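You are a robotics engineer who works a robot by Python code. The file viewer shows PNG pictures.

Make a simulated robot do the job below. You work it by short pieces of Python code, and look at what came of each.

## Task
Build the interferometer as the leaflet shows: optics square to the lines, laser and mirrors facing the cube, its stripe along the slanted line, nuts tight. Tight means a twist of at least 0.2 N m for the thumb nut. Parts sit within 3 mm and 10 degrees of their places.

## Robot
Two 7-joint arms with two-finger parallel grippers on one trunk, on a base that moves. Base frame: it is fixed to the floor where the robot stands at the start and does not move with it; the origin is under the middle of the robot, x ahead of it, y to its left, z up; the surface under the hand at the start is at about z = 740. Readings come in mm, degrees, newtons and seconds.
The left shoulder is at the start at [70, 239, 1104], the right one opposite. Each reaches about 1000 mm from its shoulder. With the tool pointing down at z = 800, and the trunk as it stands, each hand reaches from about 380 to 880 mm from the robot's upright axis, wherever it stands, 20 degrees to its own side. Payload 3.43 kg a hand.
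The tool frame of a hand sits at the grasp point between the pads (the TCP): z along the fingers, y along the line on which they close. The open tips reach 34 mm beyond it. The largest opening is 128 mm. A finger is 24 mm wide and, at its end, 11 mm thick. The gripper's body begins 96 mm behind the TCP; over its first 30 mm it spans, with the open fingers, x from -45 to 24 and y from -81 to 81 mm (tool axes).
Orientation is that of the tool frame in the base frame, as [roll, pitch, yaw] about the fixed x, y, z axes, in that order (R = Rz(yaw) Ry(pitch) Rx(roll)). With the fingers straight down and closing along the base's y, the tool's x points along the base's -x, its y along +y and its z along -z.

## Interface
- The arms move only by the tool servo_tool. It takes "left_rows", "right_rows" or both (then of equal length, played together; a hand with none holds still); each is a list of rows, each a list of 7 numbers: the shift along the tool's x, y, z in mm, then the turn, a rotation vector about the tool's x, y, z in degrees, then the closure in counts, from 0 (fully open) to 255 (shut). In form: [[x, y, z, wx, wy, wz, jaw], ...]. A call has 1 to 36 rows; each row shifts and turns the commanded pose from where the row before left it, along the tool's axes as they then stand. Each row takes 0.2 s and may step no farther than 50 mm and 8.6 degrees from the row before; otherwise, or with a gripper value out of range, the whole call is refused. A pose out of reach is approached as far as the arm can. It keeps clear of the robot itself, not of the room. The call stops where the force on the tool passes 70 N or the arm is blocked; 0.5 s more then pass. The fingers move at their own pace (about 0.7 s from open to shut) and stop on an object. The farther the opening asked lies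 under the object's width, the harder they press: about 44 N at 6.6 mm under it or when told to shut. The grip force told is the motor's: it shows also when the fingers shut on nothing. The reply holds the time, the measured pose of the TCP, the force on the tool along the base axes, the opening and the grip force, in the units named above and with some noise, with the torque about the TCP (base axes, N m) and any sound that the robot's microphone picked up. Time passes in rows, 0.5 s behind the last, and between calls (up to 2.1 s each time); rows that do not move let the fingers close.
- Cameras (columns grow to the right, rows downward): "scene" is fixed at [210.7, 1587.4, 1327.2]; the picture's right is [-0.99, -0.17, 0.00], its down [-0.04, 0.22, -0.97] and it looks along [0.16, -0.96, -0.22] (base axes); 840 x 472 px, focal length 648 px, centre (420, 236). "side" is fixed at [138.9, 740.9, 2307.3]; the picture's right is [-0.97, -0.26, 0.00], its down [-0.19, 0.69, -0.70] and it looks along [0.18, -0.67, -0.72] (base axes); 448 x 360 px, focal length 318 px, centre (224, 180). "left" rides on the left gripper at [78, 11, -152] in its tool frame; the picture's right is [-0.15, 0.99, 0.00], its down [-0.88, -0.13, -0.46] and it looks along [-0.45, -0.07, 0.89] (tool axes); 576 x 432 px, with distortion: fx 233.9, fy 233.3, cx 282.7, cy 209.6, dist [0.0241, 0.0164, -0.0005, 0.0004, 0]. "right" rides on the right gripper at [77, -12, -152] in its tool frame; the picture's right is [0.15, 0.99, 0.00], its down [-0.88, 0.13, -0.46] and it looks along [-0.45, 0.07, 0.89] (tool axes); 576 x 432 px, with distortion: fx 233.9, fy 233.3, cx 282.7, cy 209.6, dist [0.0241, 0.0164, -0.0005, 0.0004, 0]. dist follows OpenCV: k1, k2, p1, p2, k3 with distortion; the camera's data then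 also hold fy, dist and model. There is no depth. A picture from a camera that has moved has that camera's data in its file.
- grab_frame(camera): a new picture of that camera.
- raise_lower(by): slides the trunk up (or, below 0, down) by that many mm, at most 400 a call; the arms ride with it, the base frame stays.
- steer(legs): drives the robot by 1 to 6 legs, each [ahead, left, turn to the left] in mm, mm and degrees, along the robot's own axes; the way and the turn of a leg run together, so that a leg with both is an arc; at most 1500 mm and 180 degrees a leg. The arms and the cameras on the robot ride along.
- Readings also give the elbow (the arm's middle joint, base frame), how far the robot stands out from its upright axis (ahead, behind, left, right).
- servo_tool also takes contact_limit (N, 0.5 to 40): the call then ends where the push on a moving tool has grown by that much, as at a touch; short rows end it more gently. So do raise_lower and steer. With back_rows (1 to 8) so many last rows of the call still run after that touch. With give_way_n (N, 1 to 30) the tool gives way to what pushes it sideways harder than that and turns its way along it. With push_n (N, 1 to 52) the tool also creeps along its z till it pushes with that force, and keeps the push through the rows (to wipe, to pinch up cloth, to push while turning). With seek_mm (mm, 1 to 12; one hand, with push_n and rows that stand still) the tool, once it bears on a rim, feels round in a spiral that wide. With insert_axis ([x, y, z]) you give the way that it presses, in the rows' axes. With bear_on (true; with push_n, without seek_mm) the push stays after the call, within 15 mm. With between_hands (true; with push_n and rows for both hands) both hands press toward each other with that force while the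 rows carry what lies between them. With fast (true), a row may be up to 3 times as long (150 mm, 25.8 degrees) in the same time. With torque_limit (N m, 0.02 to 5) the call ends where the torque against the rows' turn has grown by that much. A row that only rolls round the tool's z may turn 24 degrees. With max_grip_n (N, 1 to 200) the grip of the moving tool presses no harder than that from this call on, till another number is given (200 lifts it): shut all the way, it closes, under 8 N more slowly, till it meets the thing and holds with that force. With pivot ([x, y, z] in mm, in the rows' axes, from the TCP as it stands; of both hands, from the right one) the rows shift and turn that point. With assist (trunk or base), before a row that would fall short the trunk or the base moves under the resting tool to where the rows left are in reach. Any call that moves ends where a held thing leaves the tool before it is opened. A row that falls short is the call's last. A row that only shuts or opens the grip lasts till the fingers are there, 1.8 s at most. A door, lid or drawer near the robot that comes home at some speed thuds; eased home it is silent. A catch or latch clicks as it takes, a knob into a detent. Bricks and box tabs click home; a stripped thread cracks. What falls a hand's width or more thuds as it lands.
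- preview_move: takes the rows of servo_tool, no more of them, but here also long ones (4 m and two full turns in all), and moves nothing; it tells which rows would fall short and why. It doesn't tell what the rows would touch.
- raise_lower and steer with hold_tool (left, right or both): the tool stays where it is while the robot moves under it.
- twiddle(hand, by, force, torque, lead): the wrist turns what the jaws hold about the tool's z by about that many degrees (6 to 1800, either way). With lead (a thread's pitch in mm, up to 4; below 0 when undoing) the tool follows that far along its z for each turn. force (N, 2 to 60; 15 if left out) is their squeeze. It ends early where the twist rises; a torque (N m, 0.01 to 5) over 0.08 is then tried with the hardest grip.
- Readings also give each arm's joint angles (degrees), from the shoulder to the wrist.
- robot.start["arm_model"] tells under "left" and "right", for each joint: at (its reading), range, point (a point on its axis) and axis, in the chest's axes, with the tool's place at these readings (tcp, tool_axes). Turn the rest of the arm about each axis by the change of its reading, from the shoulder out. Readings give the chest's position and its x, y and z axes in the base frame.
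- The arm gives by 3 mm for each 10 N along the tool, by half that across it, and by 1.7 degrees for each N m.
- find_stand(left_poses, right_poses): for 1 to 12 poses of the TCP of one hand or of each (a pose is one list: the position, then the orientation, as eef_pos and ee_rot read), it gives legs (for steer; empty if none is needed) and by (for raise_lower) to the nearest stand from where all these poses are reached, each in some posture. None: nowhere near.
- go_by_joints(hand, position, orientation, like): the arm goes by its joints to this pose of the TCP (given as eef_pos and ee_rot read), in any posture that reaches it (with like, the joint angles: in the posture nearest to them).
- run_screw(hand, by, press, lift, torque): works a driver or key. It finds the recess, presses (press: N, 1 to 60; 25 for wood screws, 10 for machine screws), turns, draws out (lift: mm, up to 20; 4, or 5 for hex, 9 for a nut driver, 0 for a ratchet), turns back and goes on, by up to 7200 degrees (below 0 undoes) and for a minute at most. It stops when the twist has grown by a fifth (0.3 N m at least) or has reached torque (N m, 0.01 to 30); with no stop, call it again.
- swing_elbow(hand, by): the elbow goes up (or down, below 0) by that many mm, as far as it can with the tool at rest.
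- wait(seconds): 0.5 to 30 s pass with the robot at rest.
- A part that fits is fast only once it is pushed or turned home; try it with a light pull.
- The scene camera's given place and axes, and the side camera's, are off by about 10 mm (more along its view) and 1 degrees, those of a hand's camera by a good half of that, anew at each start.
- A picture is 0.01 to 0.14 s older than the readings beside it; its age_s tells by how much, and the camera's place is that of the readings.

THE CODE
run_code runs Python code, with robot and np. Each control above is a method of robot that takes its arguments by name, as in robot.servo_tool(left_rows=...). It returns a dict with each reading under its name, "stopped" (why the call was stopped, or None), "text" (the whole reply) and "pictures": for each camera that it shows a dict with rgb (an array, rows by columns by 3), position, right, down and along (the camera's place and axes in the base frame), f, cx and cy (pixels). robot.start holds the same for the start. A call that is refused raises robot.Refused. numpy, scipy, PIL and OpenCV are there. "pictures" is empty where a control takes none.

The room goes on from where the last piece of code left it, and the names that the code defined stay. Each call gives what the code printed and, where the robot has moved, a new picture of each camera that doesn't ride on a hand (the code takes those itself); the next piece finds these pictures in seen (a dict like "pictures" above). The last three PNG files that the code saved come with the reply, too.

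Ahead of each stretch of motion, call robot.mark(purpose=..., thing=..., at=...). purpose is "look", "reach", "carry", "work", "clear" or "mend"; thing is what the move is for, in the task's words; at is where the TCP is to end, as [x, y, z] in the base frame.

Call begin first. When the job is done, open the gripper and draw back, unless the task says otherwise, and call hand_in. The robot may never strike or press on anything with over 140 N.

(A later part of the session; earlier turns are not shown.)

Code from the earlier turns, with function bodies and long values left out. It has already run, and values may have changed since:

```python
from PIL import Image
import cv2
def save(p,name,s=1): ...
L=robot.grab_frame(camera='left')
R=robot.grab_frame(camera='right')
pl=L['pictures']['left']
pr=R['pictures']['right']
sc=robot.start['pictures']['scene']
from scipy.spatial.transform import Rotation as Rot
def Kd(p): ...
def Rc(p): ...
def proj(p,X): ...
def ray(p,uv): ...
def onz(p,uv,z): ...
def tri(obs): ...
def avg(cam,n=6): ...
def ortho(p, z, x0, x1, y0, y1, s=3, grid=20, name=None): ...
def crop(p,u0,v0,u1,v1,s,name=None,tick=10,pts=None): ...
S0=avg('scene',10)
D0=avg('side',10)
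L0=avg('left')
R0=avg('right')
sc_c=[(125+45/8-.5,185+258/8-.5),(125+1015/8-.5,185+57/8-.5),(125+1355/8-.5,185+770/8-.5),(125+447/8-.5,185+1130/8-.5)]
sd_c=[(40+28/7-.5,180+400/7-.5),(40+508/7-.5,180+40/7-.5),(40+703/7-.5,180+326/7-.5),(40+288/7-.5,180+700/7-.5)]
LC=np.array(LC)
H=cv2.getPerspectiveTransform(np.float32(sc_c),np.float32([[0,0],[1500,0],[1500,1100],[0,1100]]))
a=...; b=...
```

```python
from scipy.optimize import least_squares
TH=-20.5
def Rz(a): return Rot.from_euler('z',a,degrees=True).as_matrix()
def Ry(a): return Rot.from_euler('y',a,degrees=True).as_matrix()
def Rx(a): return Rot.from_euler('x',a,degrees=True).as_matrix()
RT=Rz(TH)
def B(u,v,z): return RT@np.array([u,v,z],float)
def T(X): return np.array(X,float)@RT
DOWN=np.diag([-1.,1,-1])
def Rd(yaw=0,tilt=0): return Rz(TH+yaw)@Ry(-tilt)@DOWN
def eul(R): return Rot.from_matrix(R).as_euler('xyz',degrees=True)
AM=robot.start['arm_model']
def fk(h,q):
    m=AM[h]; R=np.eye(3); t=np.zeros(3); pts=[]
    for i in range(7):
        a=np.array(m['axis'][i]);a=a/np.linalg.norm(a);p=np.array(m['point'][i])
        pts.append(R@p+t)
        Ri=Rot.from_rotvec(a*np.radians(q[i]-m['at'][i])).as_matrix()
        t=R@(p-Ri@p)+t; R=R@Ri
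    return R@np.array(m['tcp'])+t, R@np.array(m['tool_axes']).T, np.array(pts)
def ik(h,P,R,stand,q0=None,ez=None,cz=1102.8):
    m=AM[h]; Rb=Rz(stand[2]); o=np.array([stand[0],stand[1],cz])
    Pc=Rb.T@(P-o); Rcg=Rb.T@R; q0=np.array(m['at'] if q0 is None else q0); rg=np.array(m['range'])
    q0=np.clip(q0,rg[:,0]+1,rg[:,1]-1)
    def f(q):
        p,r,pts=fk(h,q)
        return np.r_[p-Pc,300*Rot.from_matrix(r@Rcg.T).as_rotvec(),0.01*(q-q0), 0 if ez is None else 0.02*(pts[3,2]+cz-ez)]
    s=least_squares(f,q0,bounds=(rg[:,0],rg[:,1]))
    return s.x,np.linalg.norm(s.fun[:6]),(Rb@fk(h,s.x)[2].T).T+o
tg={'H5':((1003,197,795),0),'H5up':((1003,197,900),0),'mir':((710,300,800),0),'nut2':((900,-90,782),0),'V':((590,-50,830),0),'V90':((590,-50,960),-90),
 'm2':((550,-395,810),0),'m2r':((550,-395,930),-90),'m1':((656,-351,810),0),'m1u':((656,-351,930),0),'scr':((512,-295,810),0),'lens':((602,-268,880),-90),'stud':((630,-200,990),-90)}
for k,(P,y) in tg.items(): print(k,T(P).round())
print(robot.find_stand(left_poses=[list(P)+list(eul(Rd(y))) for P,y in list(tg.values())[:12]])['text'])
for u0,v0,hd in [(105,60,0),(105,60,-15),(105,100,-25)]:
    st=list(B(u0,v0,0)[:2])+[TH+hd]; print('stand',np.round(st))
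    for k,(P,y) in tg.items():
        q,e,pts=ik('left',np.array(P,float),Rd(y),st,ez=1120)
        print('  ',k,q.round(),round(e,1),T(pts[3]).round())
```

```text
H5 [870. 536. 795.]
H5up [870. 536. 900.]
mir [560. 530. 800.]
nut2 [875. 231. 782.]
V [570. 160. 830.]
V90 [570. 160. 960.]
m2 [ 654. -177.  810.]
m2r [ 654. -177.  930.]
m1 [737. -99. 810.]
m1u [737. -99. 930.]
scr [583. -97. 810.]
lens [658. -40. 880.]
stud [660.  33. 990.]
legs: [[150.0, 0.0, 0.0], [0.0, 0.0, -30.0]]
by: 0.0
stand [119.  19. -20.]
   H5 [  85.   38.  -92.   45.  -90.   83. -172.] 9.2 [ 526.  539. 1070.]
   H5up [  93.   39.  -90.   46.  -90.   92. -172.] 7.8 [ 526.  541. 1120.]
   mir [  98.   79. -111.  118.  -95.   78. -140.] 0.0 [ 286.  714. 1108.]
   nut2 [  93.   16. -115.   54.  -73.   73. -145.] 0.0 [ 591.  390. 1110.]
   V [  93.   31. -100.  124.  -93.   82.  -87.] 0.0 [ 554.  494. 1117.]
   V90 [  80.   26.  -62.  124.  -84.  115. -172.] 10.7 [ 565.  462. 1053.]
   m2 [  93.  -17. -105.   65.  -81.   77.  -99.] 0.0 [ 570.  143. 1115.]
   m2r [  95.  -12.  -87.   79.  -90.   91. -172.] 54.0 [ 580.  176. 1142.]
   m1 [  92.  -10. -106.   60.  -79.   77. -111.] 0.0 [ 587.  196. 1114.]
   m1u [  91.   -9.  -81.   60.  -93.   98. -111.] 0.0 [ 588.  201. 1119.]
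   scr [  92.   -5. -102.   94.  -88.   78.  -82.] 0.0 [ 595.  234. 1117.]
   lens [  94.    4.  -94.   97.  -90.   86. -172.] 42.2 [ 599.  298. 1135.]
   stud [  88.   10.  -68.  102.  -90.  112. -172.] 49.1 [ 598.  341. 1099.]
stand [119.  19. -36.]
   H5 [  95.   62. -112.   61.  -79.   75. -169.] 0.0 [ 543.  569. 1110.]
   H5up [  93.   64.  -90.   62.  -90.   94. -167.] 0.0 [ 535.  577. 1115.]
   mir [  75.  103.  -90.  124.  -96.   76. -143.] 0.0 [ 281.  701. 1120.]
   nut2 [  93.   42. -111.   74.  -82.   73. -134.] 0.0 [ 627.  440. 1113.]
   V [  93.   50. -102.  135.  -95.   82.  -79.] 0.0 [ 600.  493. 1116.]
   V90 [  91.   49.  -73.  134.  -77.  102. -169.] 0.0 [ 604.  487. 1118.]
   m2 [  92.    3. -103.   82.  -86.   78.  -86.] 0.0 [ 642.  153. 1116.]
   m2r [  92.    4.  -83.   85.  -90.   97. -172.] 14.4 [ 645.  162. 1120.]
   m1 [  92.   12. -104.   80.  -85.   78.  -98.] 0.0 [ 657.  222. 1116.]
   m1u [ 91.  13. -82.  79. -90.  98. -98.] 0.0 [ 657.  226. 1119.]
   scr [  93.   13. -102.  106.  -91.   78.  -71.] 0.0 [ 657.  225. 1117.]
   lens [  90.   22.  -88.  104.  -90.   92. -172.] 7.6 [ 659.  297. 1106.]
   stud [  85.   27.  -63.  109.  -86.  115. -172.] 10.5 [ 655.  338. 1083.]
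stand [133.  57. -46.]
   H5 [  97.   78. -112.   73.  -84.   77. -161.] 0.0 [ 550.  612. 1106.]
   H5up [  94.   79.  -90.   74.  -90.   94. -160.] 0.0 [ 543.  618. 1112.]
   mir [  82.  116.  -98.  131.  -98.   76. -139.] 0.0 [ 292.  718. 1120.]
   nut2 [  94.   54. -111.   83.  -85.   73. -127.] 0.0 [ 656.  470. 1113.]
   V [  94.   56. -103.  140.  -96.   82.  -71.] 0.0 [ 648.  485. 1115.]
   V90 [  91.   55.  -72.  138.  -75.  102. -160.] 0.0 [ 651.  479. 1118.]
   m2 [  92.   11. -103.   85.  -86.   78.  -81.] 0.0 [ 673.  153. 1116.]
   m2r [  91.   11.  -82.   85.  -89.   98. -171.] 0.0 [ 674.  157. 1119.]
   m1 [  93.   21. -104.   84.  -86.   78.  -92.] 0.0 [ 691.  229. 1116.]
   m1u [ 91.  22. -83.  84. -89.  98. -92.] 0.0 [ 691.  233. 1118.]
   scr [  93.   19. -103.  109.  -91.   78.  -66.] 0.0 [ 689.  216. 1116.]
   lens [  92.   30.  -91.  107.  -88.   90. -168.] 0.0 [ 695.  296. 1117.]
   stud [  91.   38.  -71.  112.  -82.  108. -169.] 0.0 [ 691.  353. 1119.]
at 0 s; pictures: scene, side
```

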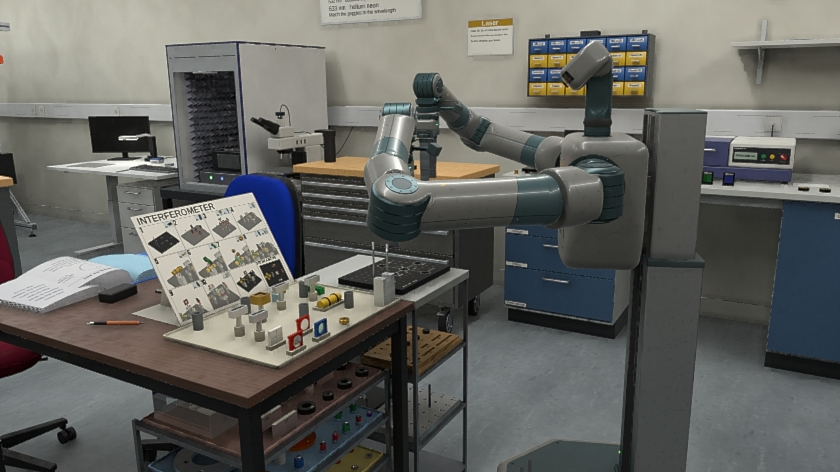

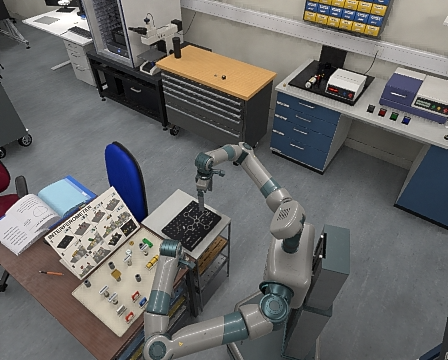

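```python
import pickle
ST=robot.start
def pose(r=None,h='left'):
    r=ST if r is None else r
    return np.array(r[h+'_eef_pos'],float),Rot.from_euler('xyz',r[h+'_ee_rot'],degrees=True).as_matrix()
V={}
def snap(name,cam='left',n=6):
    p=avg(cam,n); p['cam']=cam
    if cam in('left','right'):
        p['tcp'],p['R']=pose(None,cam); p['w']=ST[cam+'_grip_width']
    V[name]=p; return p
for n_,p_,c_ in(('L0',L0,'left'),('R0',R0,'right')):
    p_['tcp'],p_['R']=pose(None,c_);p_['w']=128;p_['cam']=c_;V[n_]=p_
def show(p,name,s=2.5):
    im=cv2.resize(p['rgb'],None,fx=s,fy=s,interpolation=cv2.INTER_CUBIC); Image.fromarray(im).save(name)
robot.mark(purpose='reach',thing='stand in reach of the parts tray and the board',at=list(B(632,57,1011)))
ST=robot.steer(legs=[[112,71,-40.5]]); print(ST['text'])
show(snap('L1'),'a.png'); show(snap('R1','right'),'b.png')
ps=[robot.grab_frame(camera='left')['pictures']['left'] for _ in range(4)]
for p in ps: print(p['position'],p['along'],p['age_s'])
```

```text
time_s: 2.4
left_eef_pos: [614.1, -162.9, 1011.6]
left_ee_rot: [179.9, -0.1, 139.9]
left_ft_force: [0.3, 0.0, -0.8]
left_torque: [0.01, -0.01, -0.03]
left_grip_width: 128.0
left_grasp_force: 0.1
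left_joint angles: [88.9, 36.2, -63.1, 119.1, -77.5, 113.2, -94.8]
left_elbow: [763.4, 107.9, 1110.0]
right_eef_pos: [335.8, -493.6, 1081.7]
right_ee_rot: [-180.0, 0.0, 140.0]
right_ft_force: [0.2, 0.5, 0.1]
right_torque: [0.0, -0.01, 0.0]
right_grip_width: 128.0
right_grasp_force: 0.2
right_joint angles: [99.2, 48.6, -65.5, 114.8, -69.9, 115.1, -108.0]
right_elbow: [61.5, -620.1, 1167.4]
trunk travel left (down, up): [-584.0, 356.0]
robot x, y, heading: [130.9, 27.9, -39.7]
stands out: [546.0, 299.0, 550.0, 622.0]
chest position: [132.1, 26.4, 1103.6]
chest axes: [[0.7656, -0.6433, -0.0039], [0.6433, 0.7656, 0.0001], [0.0029, -0.0026, 1.0]]
[ 563.7 -104.  1164.7] [ 0.3013 -0.3384 -0.8915] 0.045
[ 563.7 -104.  1164.7] [ 0.3013 -0.3384 -0.8915] 0.045
[ 563.7 -104.  1164.7] [ 0.3013 -0.3384 -0.8915] 0.045
[ 563.7 -104.  1164.7] [ 0.3013 -0.3384 -0.8915] 0.045
at 2 s; pictures: scene, side, a.png, b.png
```

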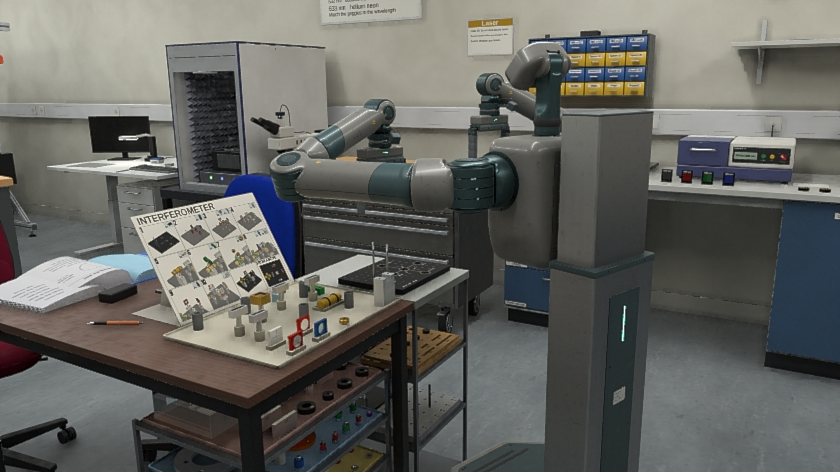

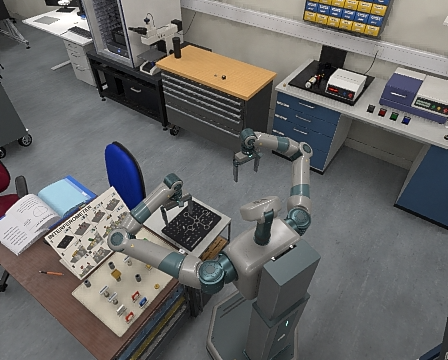

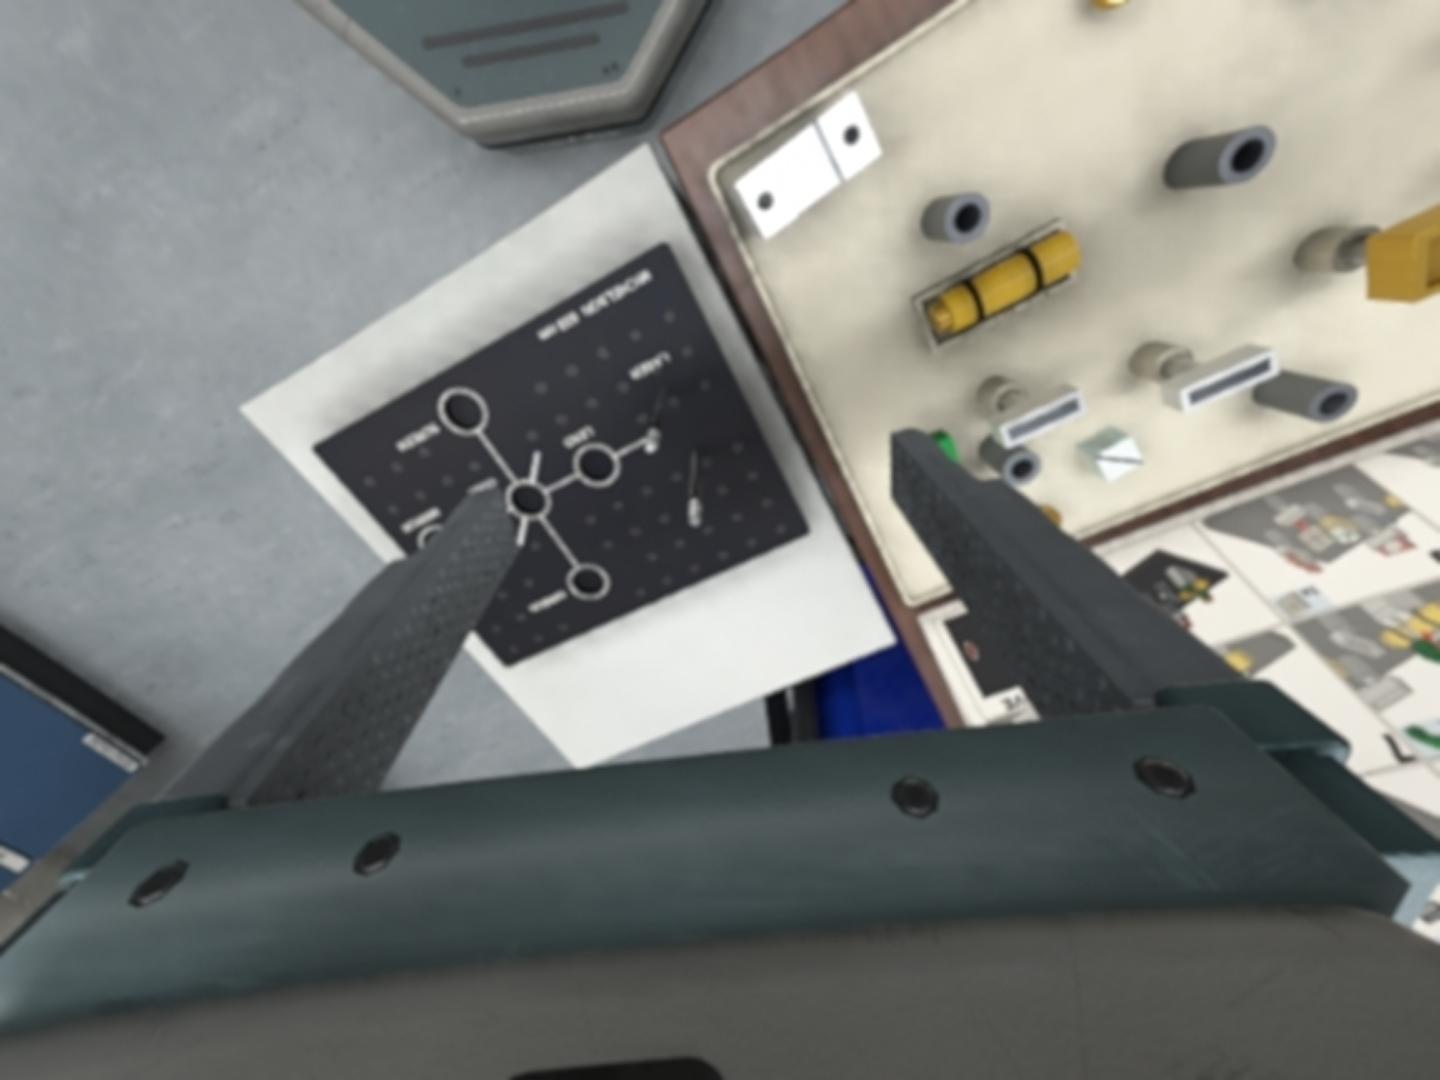

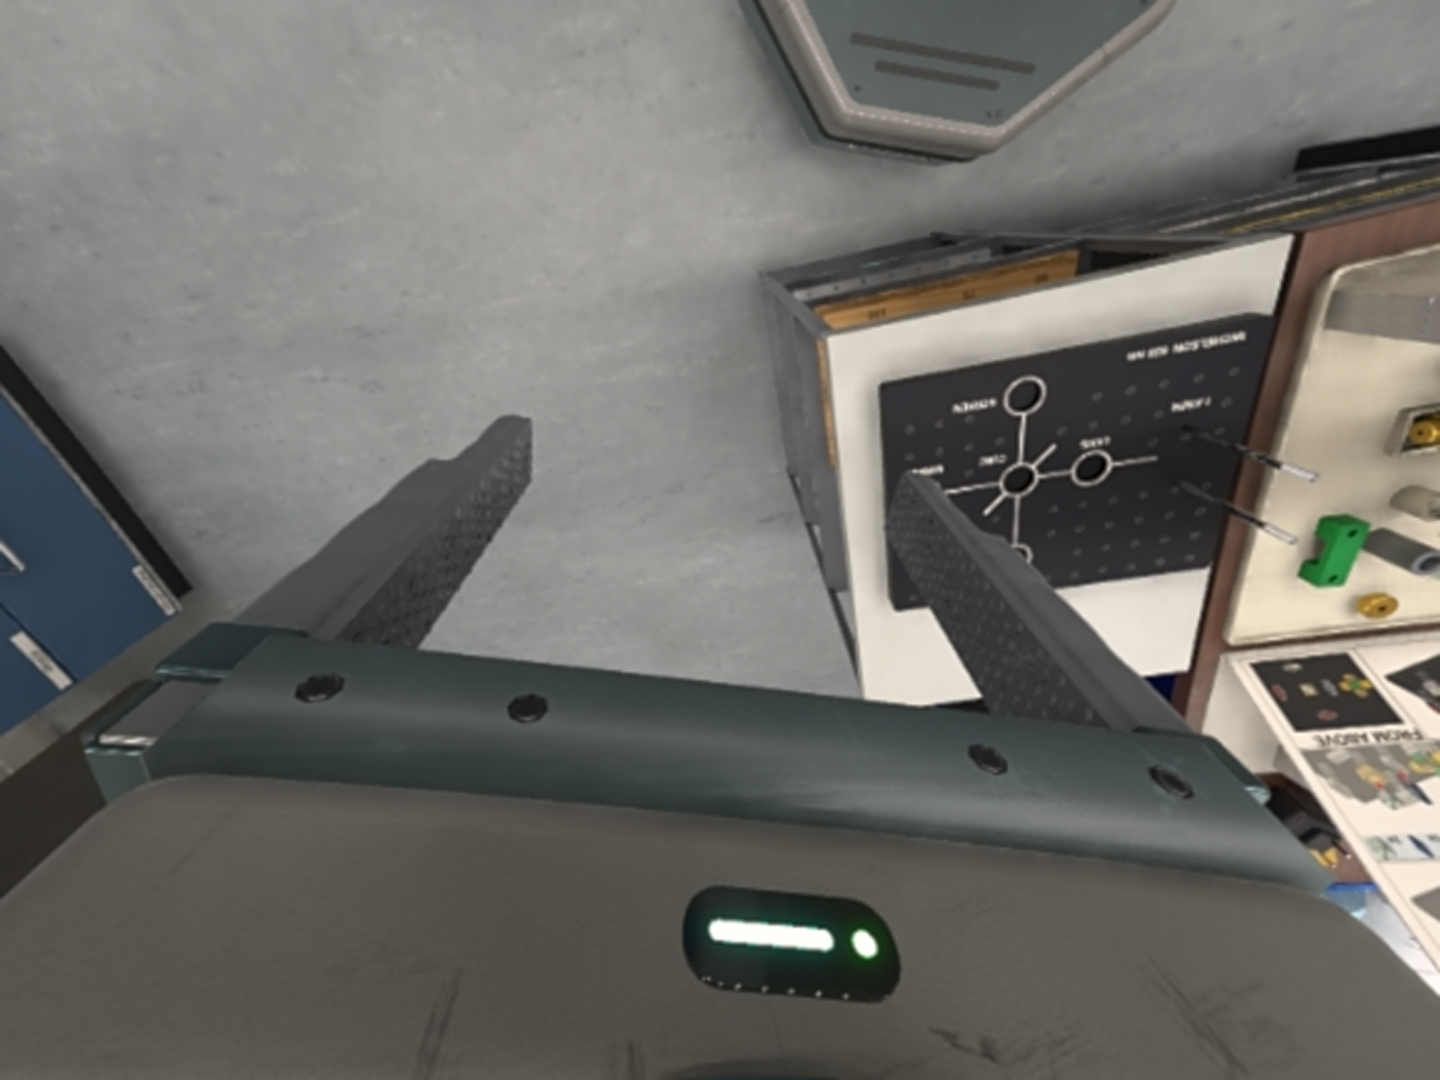

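```python
from scipy.spatial.transform import Slerp
def cnt(w): return float(np.clip(255*(1-w/128.),0,255))
JAW=[0.0]
def plan(way,start=None,win=1.6,rs=8.0):
    # way: (pos(table frame), R, speed mm/row, jaw counts or None)
    p,R=pose() if start is None else start
    ps=[p];Rs=[R];js=[JAW[0]];ts=[0.]
    for w in way:
        P=B(*w[0]); Rw=Rs[-1] if w[1] is None else w[1]; j=js[-1] if len(w)<4 or w[3] is None else w[3]
        a=np.degrees(Rot.from_matrix(Rs[-1].T@Rw).magnitude())
        ts.append(ts[-1]+max(np.linalg.norm(P-ps[-1])/w[2],a/rs,0.3 if len(w)<5 else w[4])); ps.append(P);Rs.append(Rw);js.append(j)
    ts=np.array(ts);ps=np.array(ps); n=int(np.ceil(ts[-1]+win-0.5)); ts=ts*(n-win+0.5)/ts[-1]
    sl=Slerp(ts,Rot.from_matrix(np.array(Rs))); rows=[]
    for k in range(1,n+1):
        tt=np.clip(np.linspace(k-win+.25,k+.25,15),0,ts[-1])
        if k==n: tt[:]=ts[-1]
        P=np.array([np.interp(tt,ts,ps[:,i]).mean() for i in range(3)]); Rk=sl(tt).mean().as_matrix(); j=np.interp(tt,ts,js).mean()
        rows.append([float(x) for x in list(R.T@(P-p))+list(Rot.from_matrix(R.T@Rk).as_rotvec(degrees=True))+[np.clip(round(j,3),0,255)]]); p,R=P,Rk
    return rows
def rep(r=None):
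    r=ST if r is None else r
    p,R=pose(r); e=eul(RT.T@R@DOWN)
    print('t',r['time_s'],'P',T(p).round(2),'rot',e.round(2),'F',T(r['left_ft_force']).round(1),'M',T(r['left_torque']).round(2),'w',r['left_grip_width'],'g',r['left_grasp_force'],'q',np.round(r['left_joint angles']),'stop',r['stopped'])
    for l in r['text'].split('\n'):
        if not l.startswith(('time_s','left_e','left_ft_force:','left_torque','left_gr','left_joint','right_','trunk tr','robot x','stands','chest')): print('   >',l)
LOG=[]
def servo(rows,**k):
    global ST
    ST=robot.servo_tool(left_rows=rows,**k); JAW[0]=rows[-1][6]; LOG.append({a:b for a,b in ST.items() if a!='pictures'}); rep(); return ST
def go(way,win=1.6,start=None,**k):
    rows=plan(way,win=win,start=start); assert len(rows)<=36,len(rows)
    return servo(rows,**k)
def mark(pur,thing,at): robot.mark(purpose=pur,thing=thing,at=[float(round(x,1)) for x in B(*at)])
way=[((910,325,970),Rd(5,38),45)]
rows=plan(way); print(len(rows)); print(robot.preview_move(left_rows=rows)['text'])
```

```text
10
every row is in reach
at 2 s; pictures: scene, side
```

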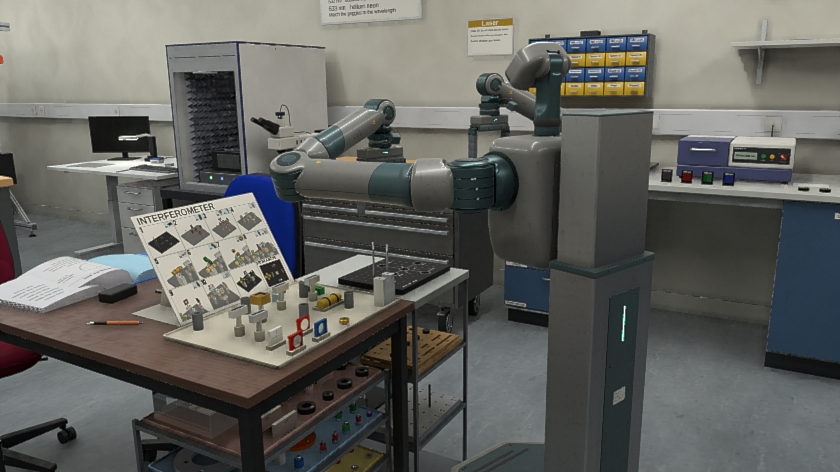

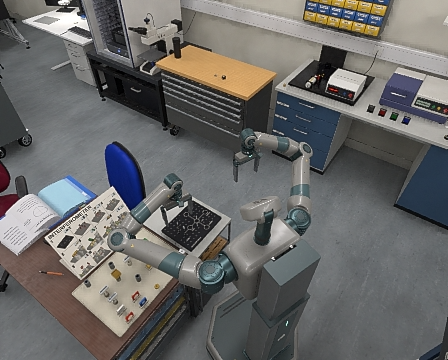

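```python
mark('look','leaflet',way[-1][0]); go(way)
p=snap('L2'); show(p,'a.png')
def planeview(p,O,ex,ey,w,h,s):
    a,b=np.meshgrid((np.arange(int(w*s))+.5)/s,(np.arange(int(h*s))+.5)/s)
    X=O+a.reshape(-1,1)*ex+b.reshape(-1,1)*ey
    uv=proj(p,X).astype(np.float32).reshape(a.shape+(2,))
    return cv2.remap(p['rgb'],uv[...,0],uv[...,1],cv2.INTER_CUBIC)
ex=(LC[1]-LC[0]);ex/=np.linalg.norm(ex);ey=(LC[3]-LC[0]);ey/=np.linalg.norm(ey)
im=planeview(p,LC[0]-20*ex-20*ey,ex,ey,460,350,3.3)
im=cv2.addWeighted(im,2,cv2.GaussianBlur(im,(0,0),4),-1,0)
Image.fromarray(im).save('b.png')
```

```text
t 5.4 P [910.81 327.73 969.8 ] rot [  0.1 -37.8   5.2] F [-0.1  0.1  0.1] M [-0.01  0.02  0.02] w 128.0 g 0.0 q [  89.   69.  -80.  107. -121.   81. -117.] stop None
   > left joints allow a turn about the tool's z of: [60.0, -320.0]
at 5 s; pictures: scene, side, a.png, b.png
```

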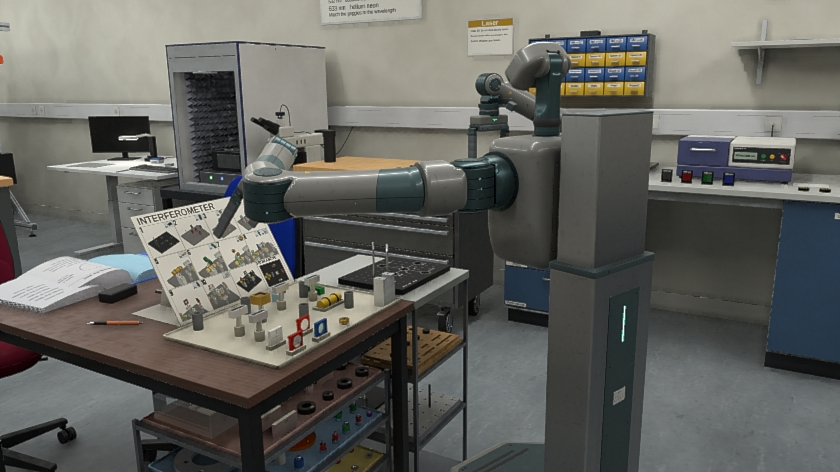

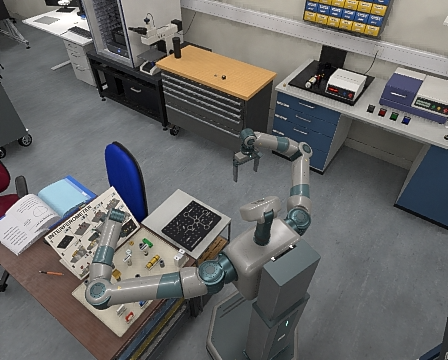

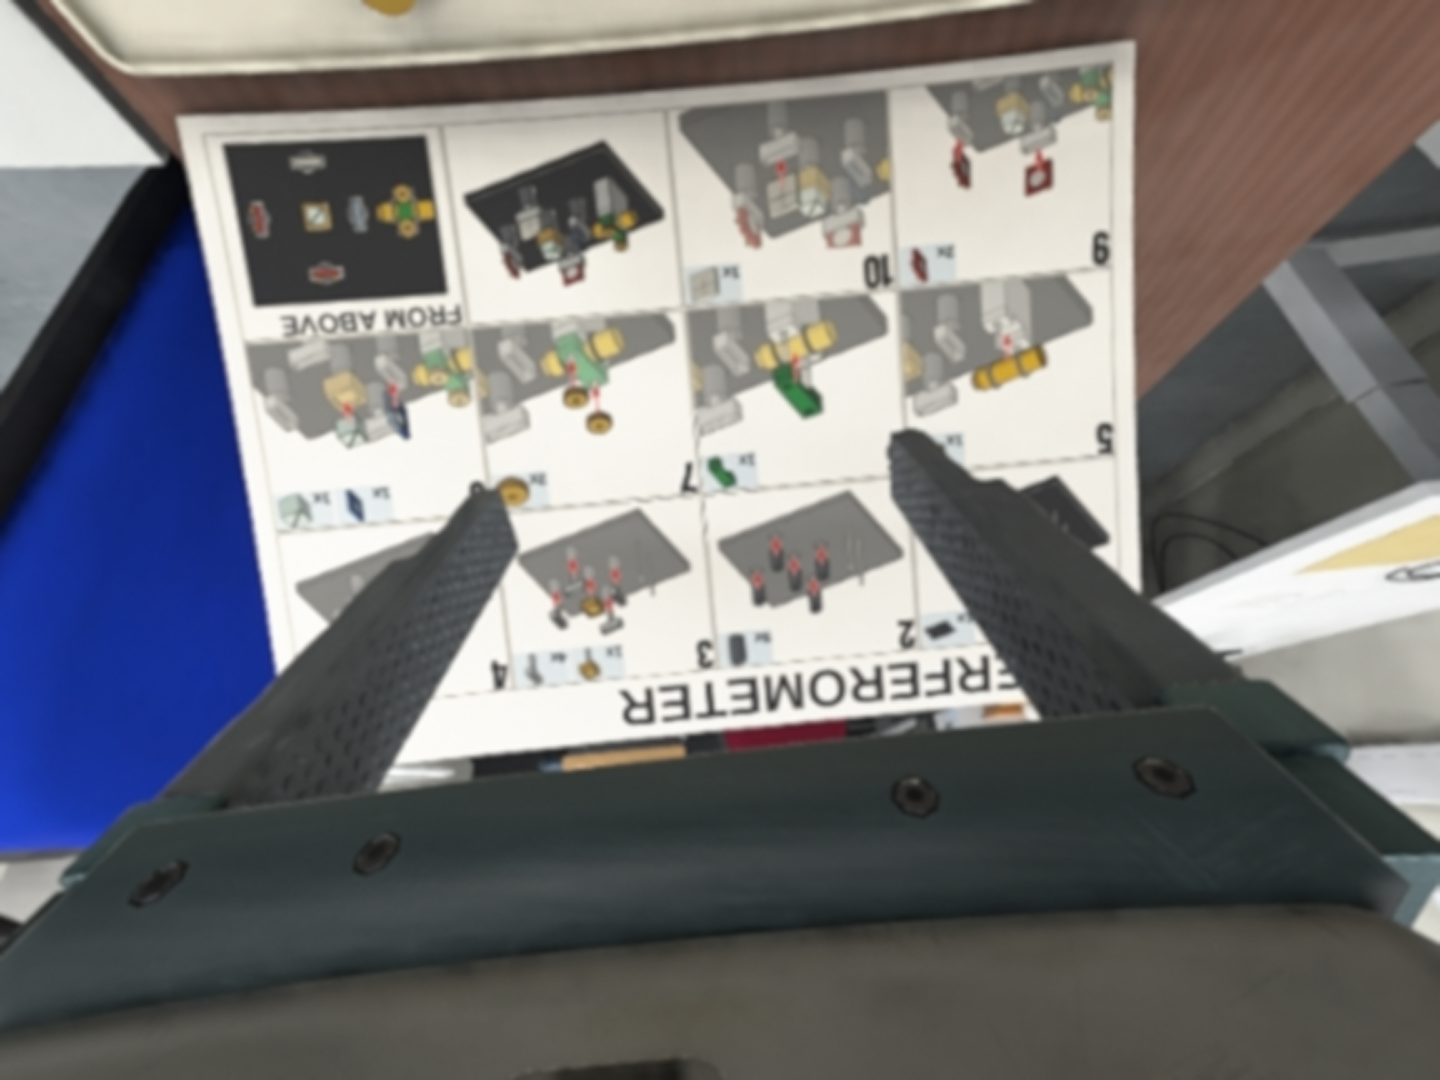

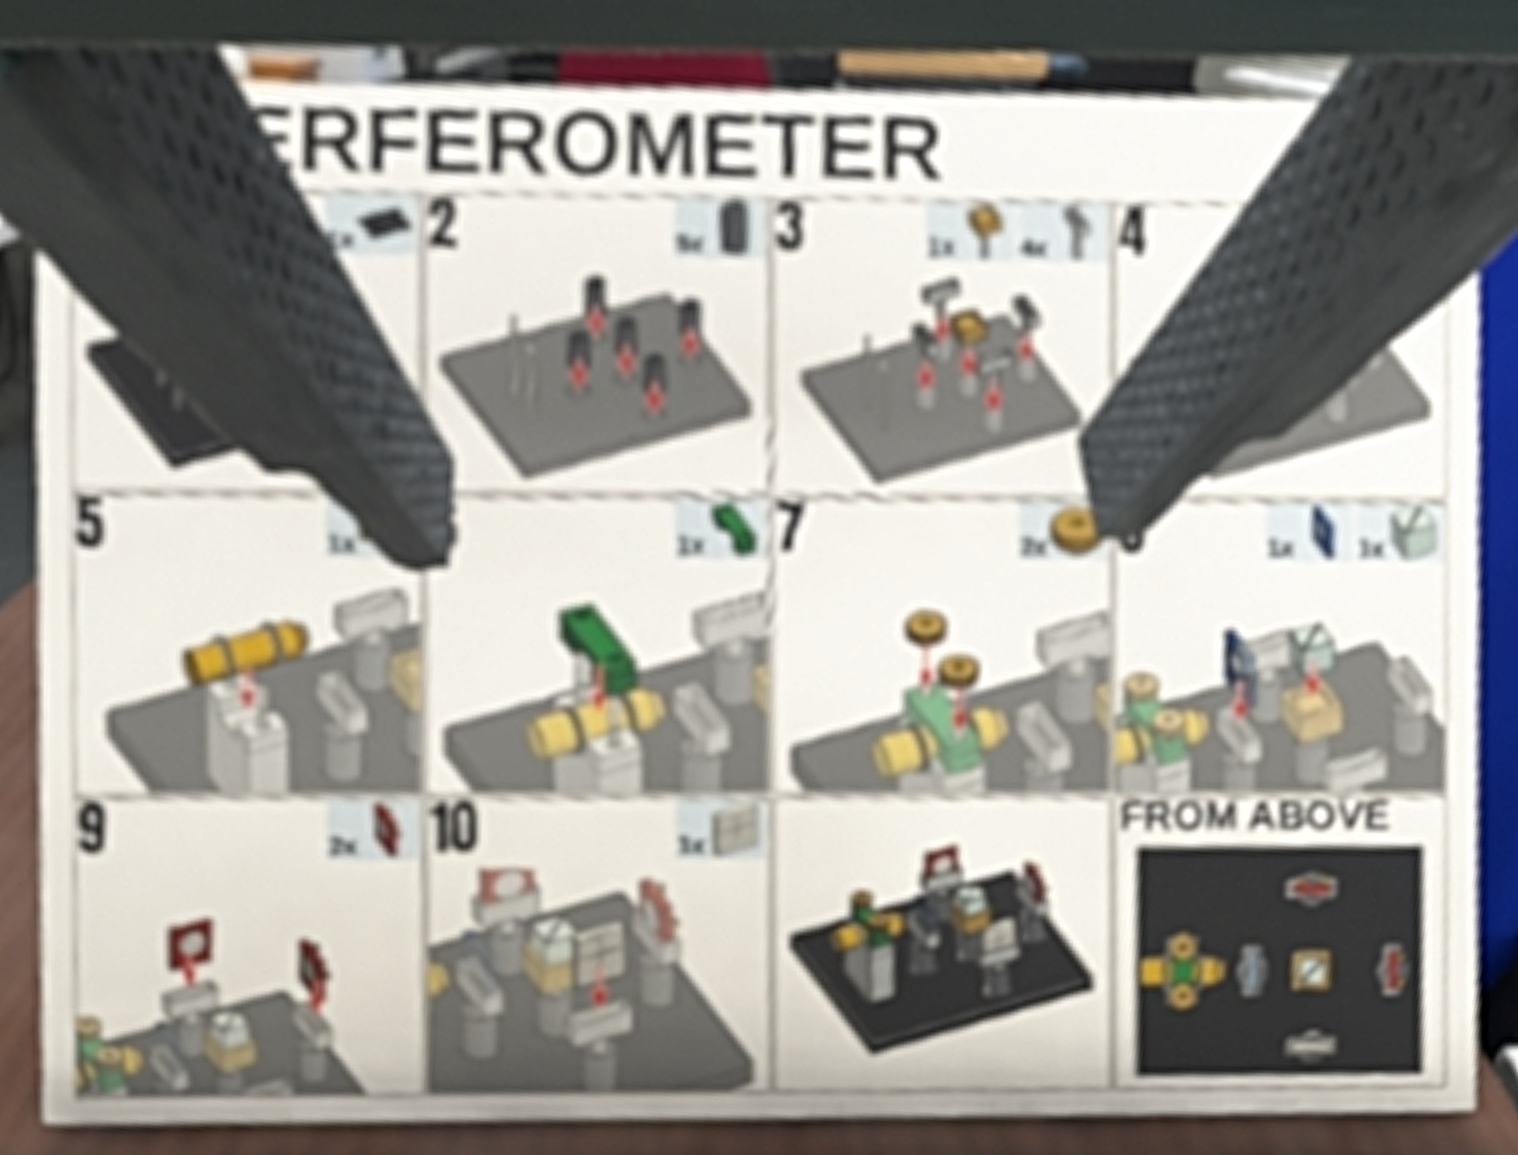

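```python
p=snap('L2b')
for n in ('L0','L1','L2','L2b'):
    p=V[n]; print(n,p['position'].round(2),(p['R'].T@(p['position']-p['tcp'])).round(2),eul(p['R'].T@Rc(p).T).round(2))
print(robot.grab_frame(camera='left')['taken'])
a=cv2.cvtColor(V['L2']['rgb'],cv2.COLOR_RGB2GRAY)[30:170,90:440].astype(np.float32);b=cv2.cvtColor(V['L2b']['rgb'],cv2.COLOR_RGB2GRAY)[30:170,90:440].astype(np.float32)
print(cv2.findTransformECC(a,b,np.eye(2,3,dtype=np.float32),cv2.MOTION_TRANSLATION))
f1=robot.grab_frame(camera='left')['pictures']['left']['rgb'].astype(float);f2=robot.grab_frame(camera='left')['pictures']['left']['rgb'].astype(float);print((f1-f2).std())
def U(x,y,s=2.5): return np.array([(x+.5)/s-.5,(y+.5)/s-.5])
for n,a,b in [('H1',(421,499),(966,217)),('H2',(543,553),(1246,153)),('V',(292,446),(765,201)),('cube',(66,455),(528,498)),('lens',(138,466),(596,465)),('screen',(42,383),(463,412)),('m1',(86,521),(588,581))]:
    X,e=tri([(V['L0'],U(*a,2)),(V['L1'],U(*b))]); print(n,T(X).round(1),e)
for n,b in [('H3',(1020,467)),('H4',(1333,402))]: print(n,T(onz(V['L1'],U(*b),788)).round(1))
```

```text
L0 [ 419.   176.  1163.8] [  75.75   10.53 -152.37] [-27.07   0.1   98.53]
L1 [ 563.7 -104.  1164.7] [  76.76   12.86 -152.94] [-2.706e+01  1.000e-02  9.840e+01]
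L2 [ 822.4   40.8 1042.5] [  77.34   12.8  -151.98] [-27.11  -0.1   98.56]
L2b [ 822.4   40.8 1042.5] [  77.34   12.8  -151.98] [-27.11  -0.1   98.56]

(0.9999831046762554, array([[ 1.0000000e+00,  0.0000000e+00, -2.9894404e-04],
       [ 0.0000000e+00,  1.0000000e+00,  1.2473207e-03]], dtype=float32))
2.7225790621489465
H1 [630.5 230.8 790.1] [array([-0.3, -0.5]), array([0.8, 0.2])]
H2 [671.4 360.5 793.7] [array([-0.1, -0.2]), array([0.4, 0. ])]
V [569.1 131.7 826.4] [array([-0.4, -0.3]), array([0.6, 0.2])]
cube [660.9 -99.1 769.7] [array([-0.9, -0.4]), array([0.8, 0.1])]
lens [662.6 -41.4 768.4] [array([-0.6, -0.4]), array([0.6, 0.1])]
screen [ 587.1 -100.6  768.4] [array([-1. , -0.4]), array([0.8, 0.1])]
m1 [ 743.4 -101.5  767.4] [array([-0.6, -0.3]), array([0.6, 0.1])]
H3 [[795.  219.7 788. ]]
H4 [[842.  397.6 788. ]]
at 5 s; pictures: none, as the robot has not moved
```

```python
print(ST['robot x, y, heading'],ST['chest position'],ST['chest axes'])
mark('reach','post holder',(842,397.6,802))
go([((842,397.6,862),Rd(0),35,cnt(56))])
print(ST['robot x, y, heading'],ST['chest position'],ST['chest axes'])
def camoff(p): return (p['R'].T@(p['position']-p['tcp'])).round(2),eul(p['R'].T@Rc(p).T).round(2)
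p=snap('L3'); show(p,'a.png'); print(camoff(p))
```

```text
[130.8, 27.9, -39.7] [132.0, 25.6, 1102.9] [[0.766, -0.6428, -0.0036], [0.6428, 0.7661, -0.0006], [0.0032, -0.0019, 1.0]]
t 7.2 P [841.53 394.81 863.2 ] rot [-0.4 -0.1 -0.3] F [ 0.2 -0.2 -0.4] M [-0.01  0.03 -0.02] w 55.9 g 0.0 q [  84.   70.  -82.   89.  -92.   92. -142.] stop None
   > left joints allow a turn about the tool's z of: [30.0, -310.0]
[130.8, 27.9, -39.7] [132.1, 25.8, 1102.9] [[0.766, -0.6428, -0.0036], [0.6428, 0.766, -0.0007], [0.0032, -0.0017, 1.0]]
(array([  75.75,   11.77, -153.72]), array([-2.709e+01,  8.000e-02,  9.837e+01]))
at 7 s; pictures: scene, side, a.png
```

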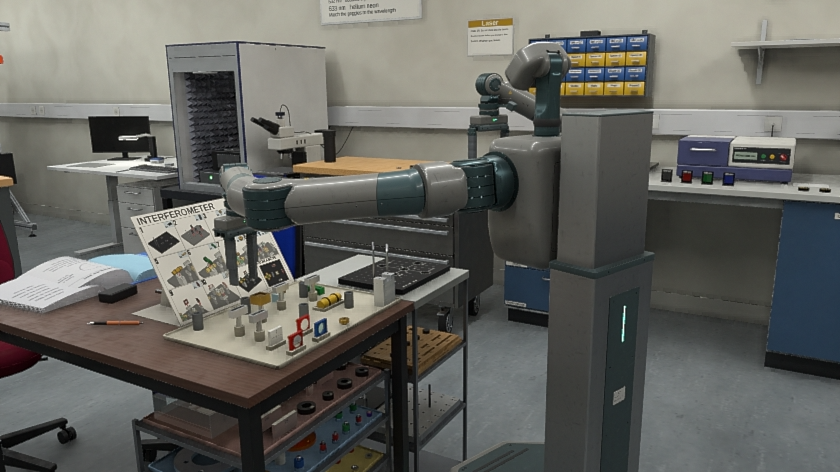

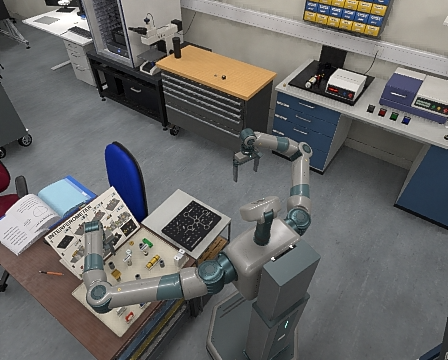

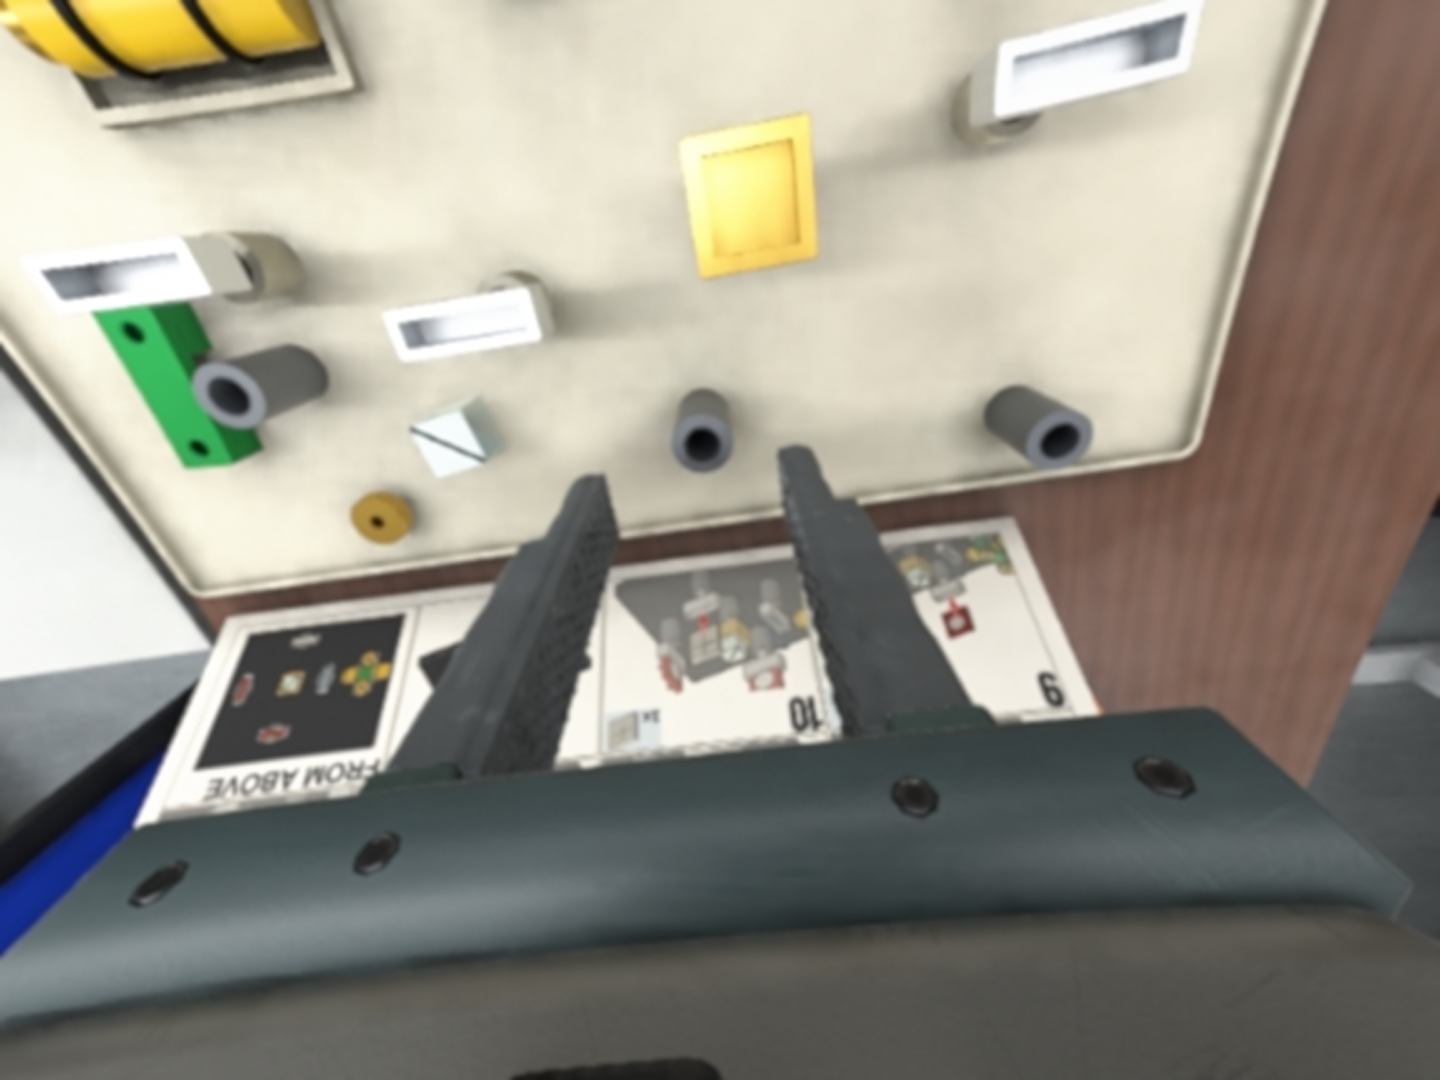

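```python
def wait(s=0.5):
    global ST
    ST=robot.wait(seconds=s); rep(); return ST
for i in range(3):
    wait(); p=snap('L3_%d'%i); print(camoff(p),T(p['position']).round(2),ST['left_joint angles'],ST['right_eef_pos'])
    a=cv2.cvtColor(V['L3']['rgb'],cv2.COLOR_RGB2GRAY)[30:170,90:440].astype(np.float32);b=cv2.cvtColor(p['rgb'],cv2.COLOR_RGB2GRAY)[30:170,90:440].astype(np.float32)
    print(cv2.findTransformECC(a,b,np.eye(2,3,dtype=np.float32),cv2.MOTION_TRANSLATION)[1][:,2])
print(T(V['L3']['position']))
def gam(im,g=.55): return (255*(im/255.)**g).astype(np.uint8)
ims=[[crop(V['L2'],175,185,225,235,12),crop(V['L2'],345,165,395,215,12)],[crop(V['L3'],210,180,260,230,12),crop(V['L3'],295,170,345,220,12)]]
Image.fromarray(gam(np.vstack([np.hstack(r) for r in ims]))).save('a.png')
```

```text
t 7.7 P [841.62 394.85 863.  ] rot [-0.3  0.  -0.3] F [ 0.4  0.6 -0.4] M [ 0.02 -0.02  0.01] w 55.9 g 0.1 q [  84.   70.  -82.   89.  -92.   92. -142.] stop None
   > left_mean force: [0.14, 0.27, 0.35]
(array([  75.98,   11.95, -153.76]), array([-2.713e+01,  5.000e-02,  9.838e+01])) [ 765.71  407.99 1016.7 ] [83.8, 69.7, -81.7, 89.2, -92.1, 92.2, -141.5] [338.0, -492.3, 1081.0]
[-0.33413818  0.18902752]
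t 8.2 P [841.65 394.75 863.1 ] rot [-0.3 -0.1 -0.3] F [ 0.4  0.4 -0.4] M [-0.01 -0.01  0.02] w 55.9 g 0.1 q [  84.   70.  -82.   89.  -92.   92. -142.] stop None
   > left_mean force: [-0.01, -0.24, 0.39]
(array([  75.71,   11.94, -153.8 ]), array([-2.707e+01,  4.000e-02,  9.839e+01])) [ 765.74  407.9  1016.7 ] [83.8, 69.7, -81.7, 89.2, -92.2, 92.2, -141.5] [338.1, -492.3, 1081.0]
[-0.1931542  -0.02789358]
t 8.7 P [841.65 394.75 863.2 ] rot [-0.3 -0.1 -0.3] F [-0.2  0.2 -0.3] M [-0.01 -0.    0.  ] w 55.9 g 0.0 q [  84.   70.  -82.   89.  -92.   92. -142.] stop None
   > left_mean force: [-0.14, 0.09, 0.37]
(array([  75.62,   11.98, -153.7 ]), array([-2.707e+01,  4.000e-02,  9.838e+01])) [ 765.84  407.94 1016.7 ] [83.8, 69.7, -81.7, 89.2, -92.2, 92.2, -141.5] [338.1, -492.3, 1080.9]
[-0.24917966 -0.02454547]
[ 765.57942055  408.05264468 1016.7       ]
at 9 s; pictures: scene, side, a.png
```

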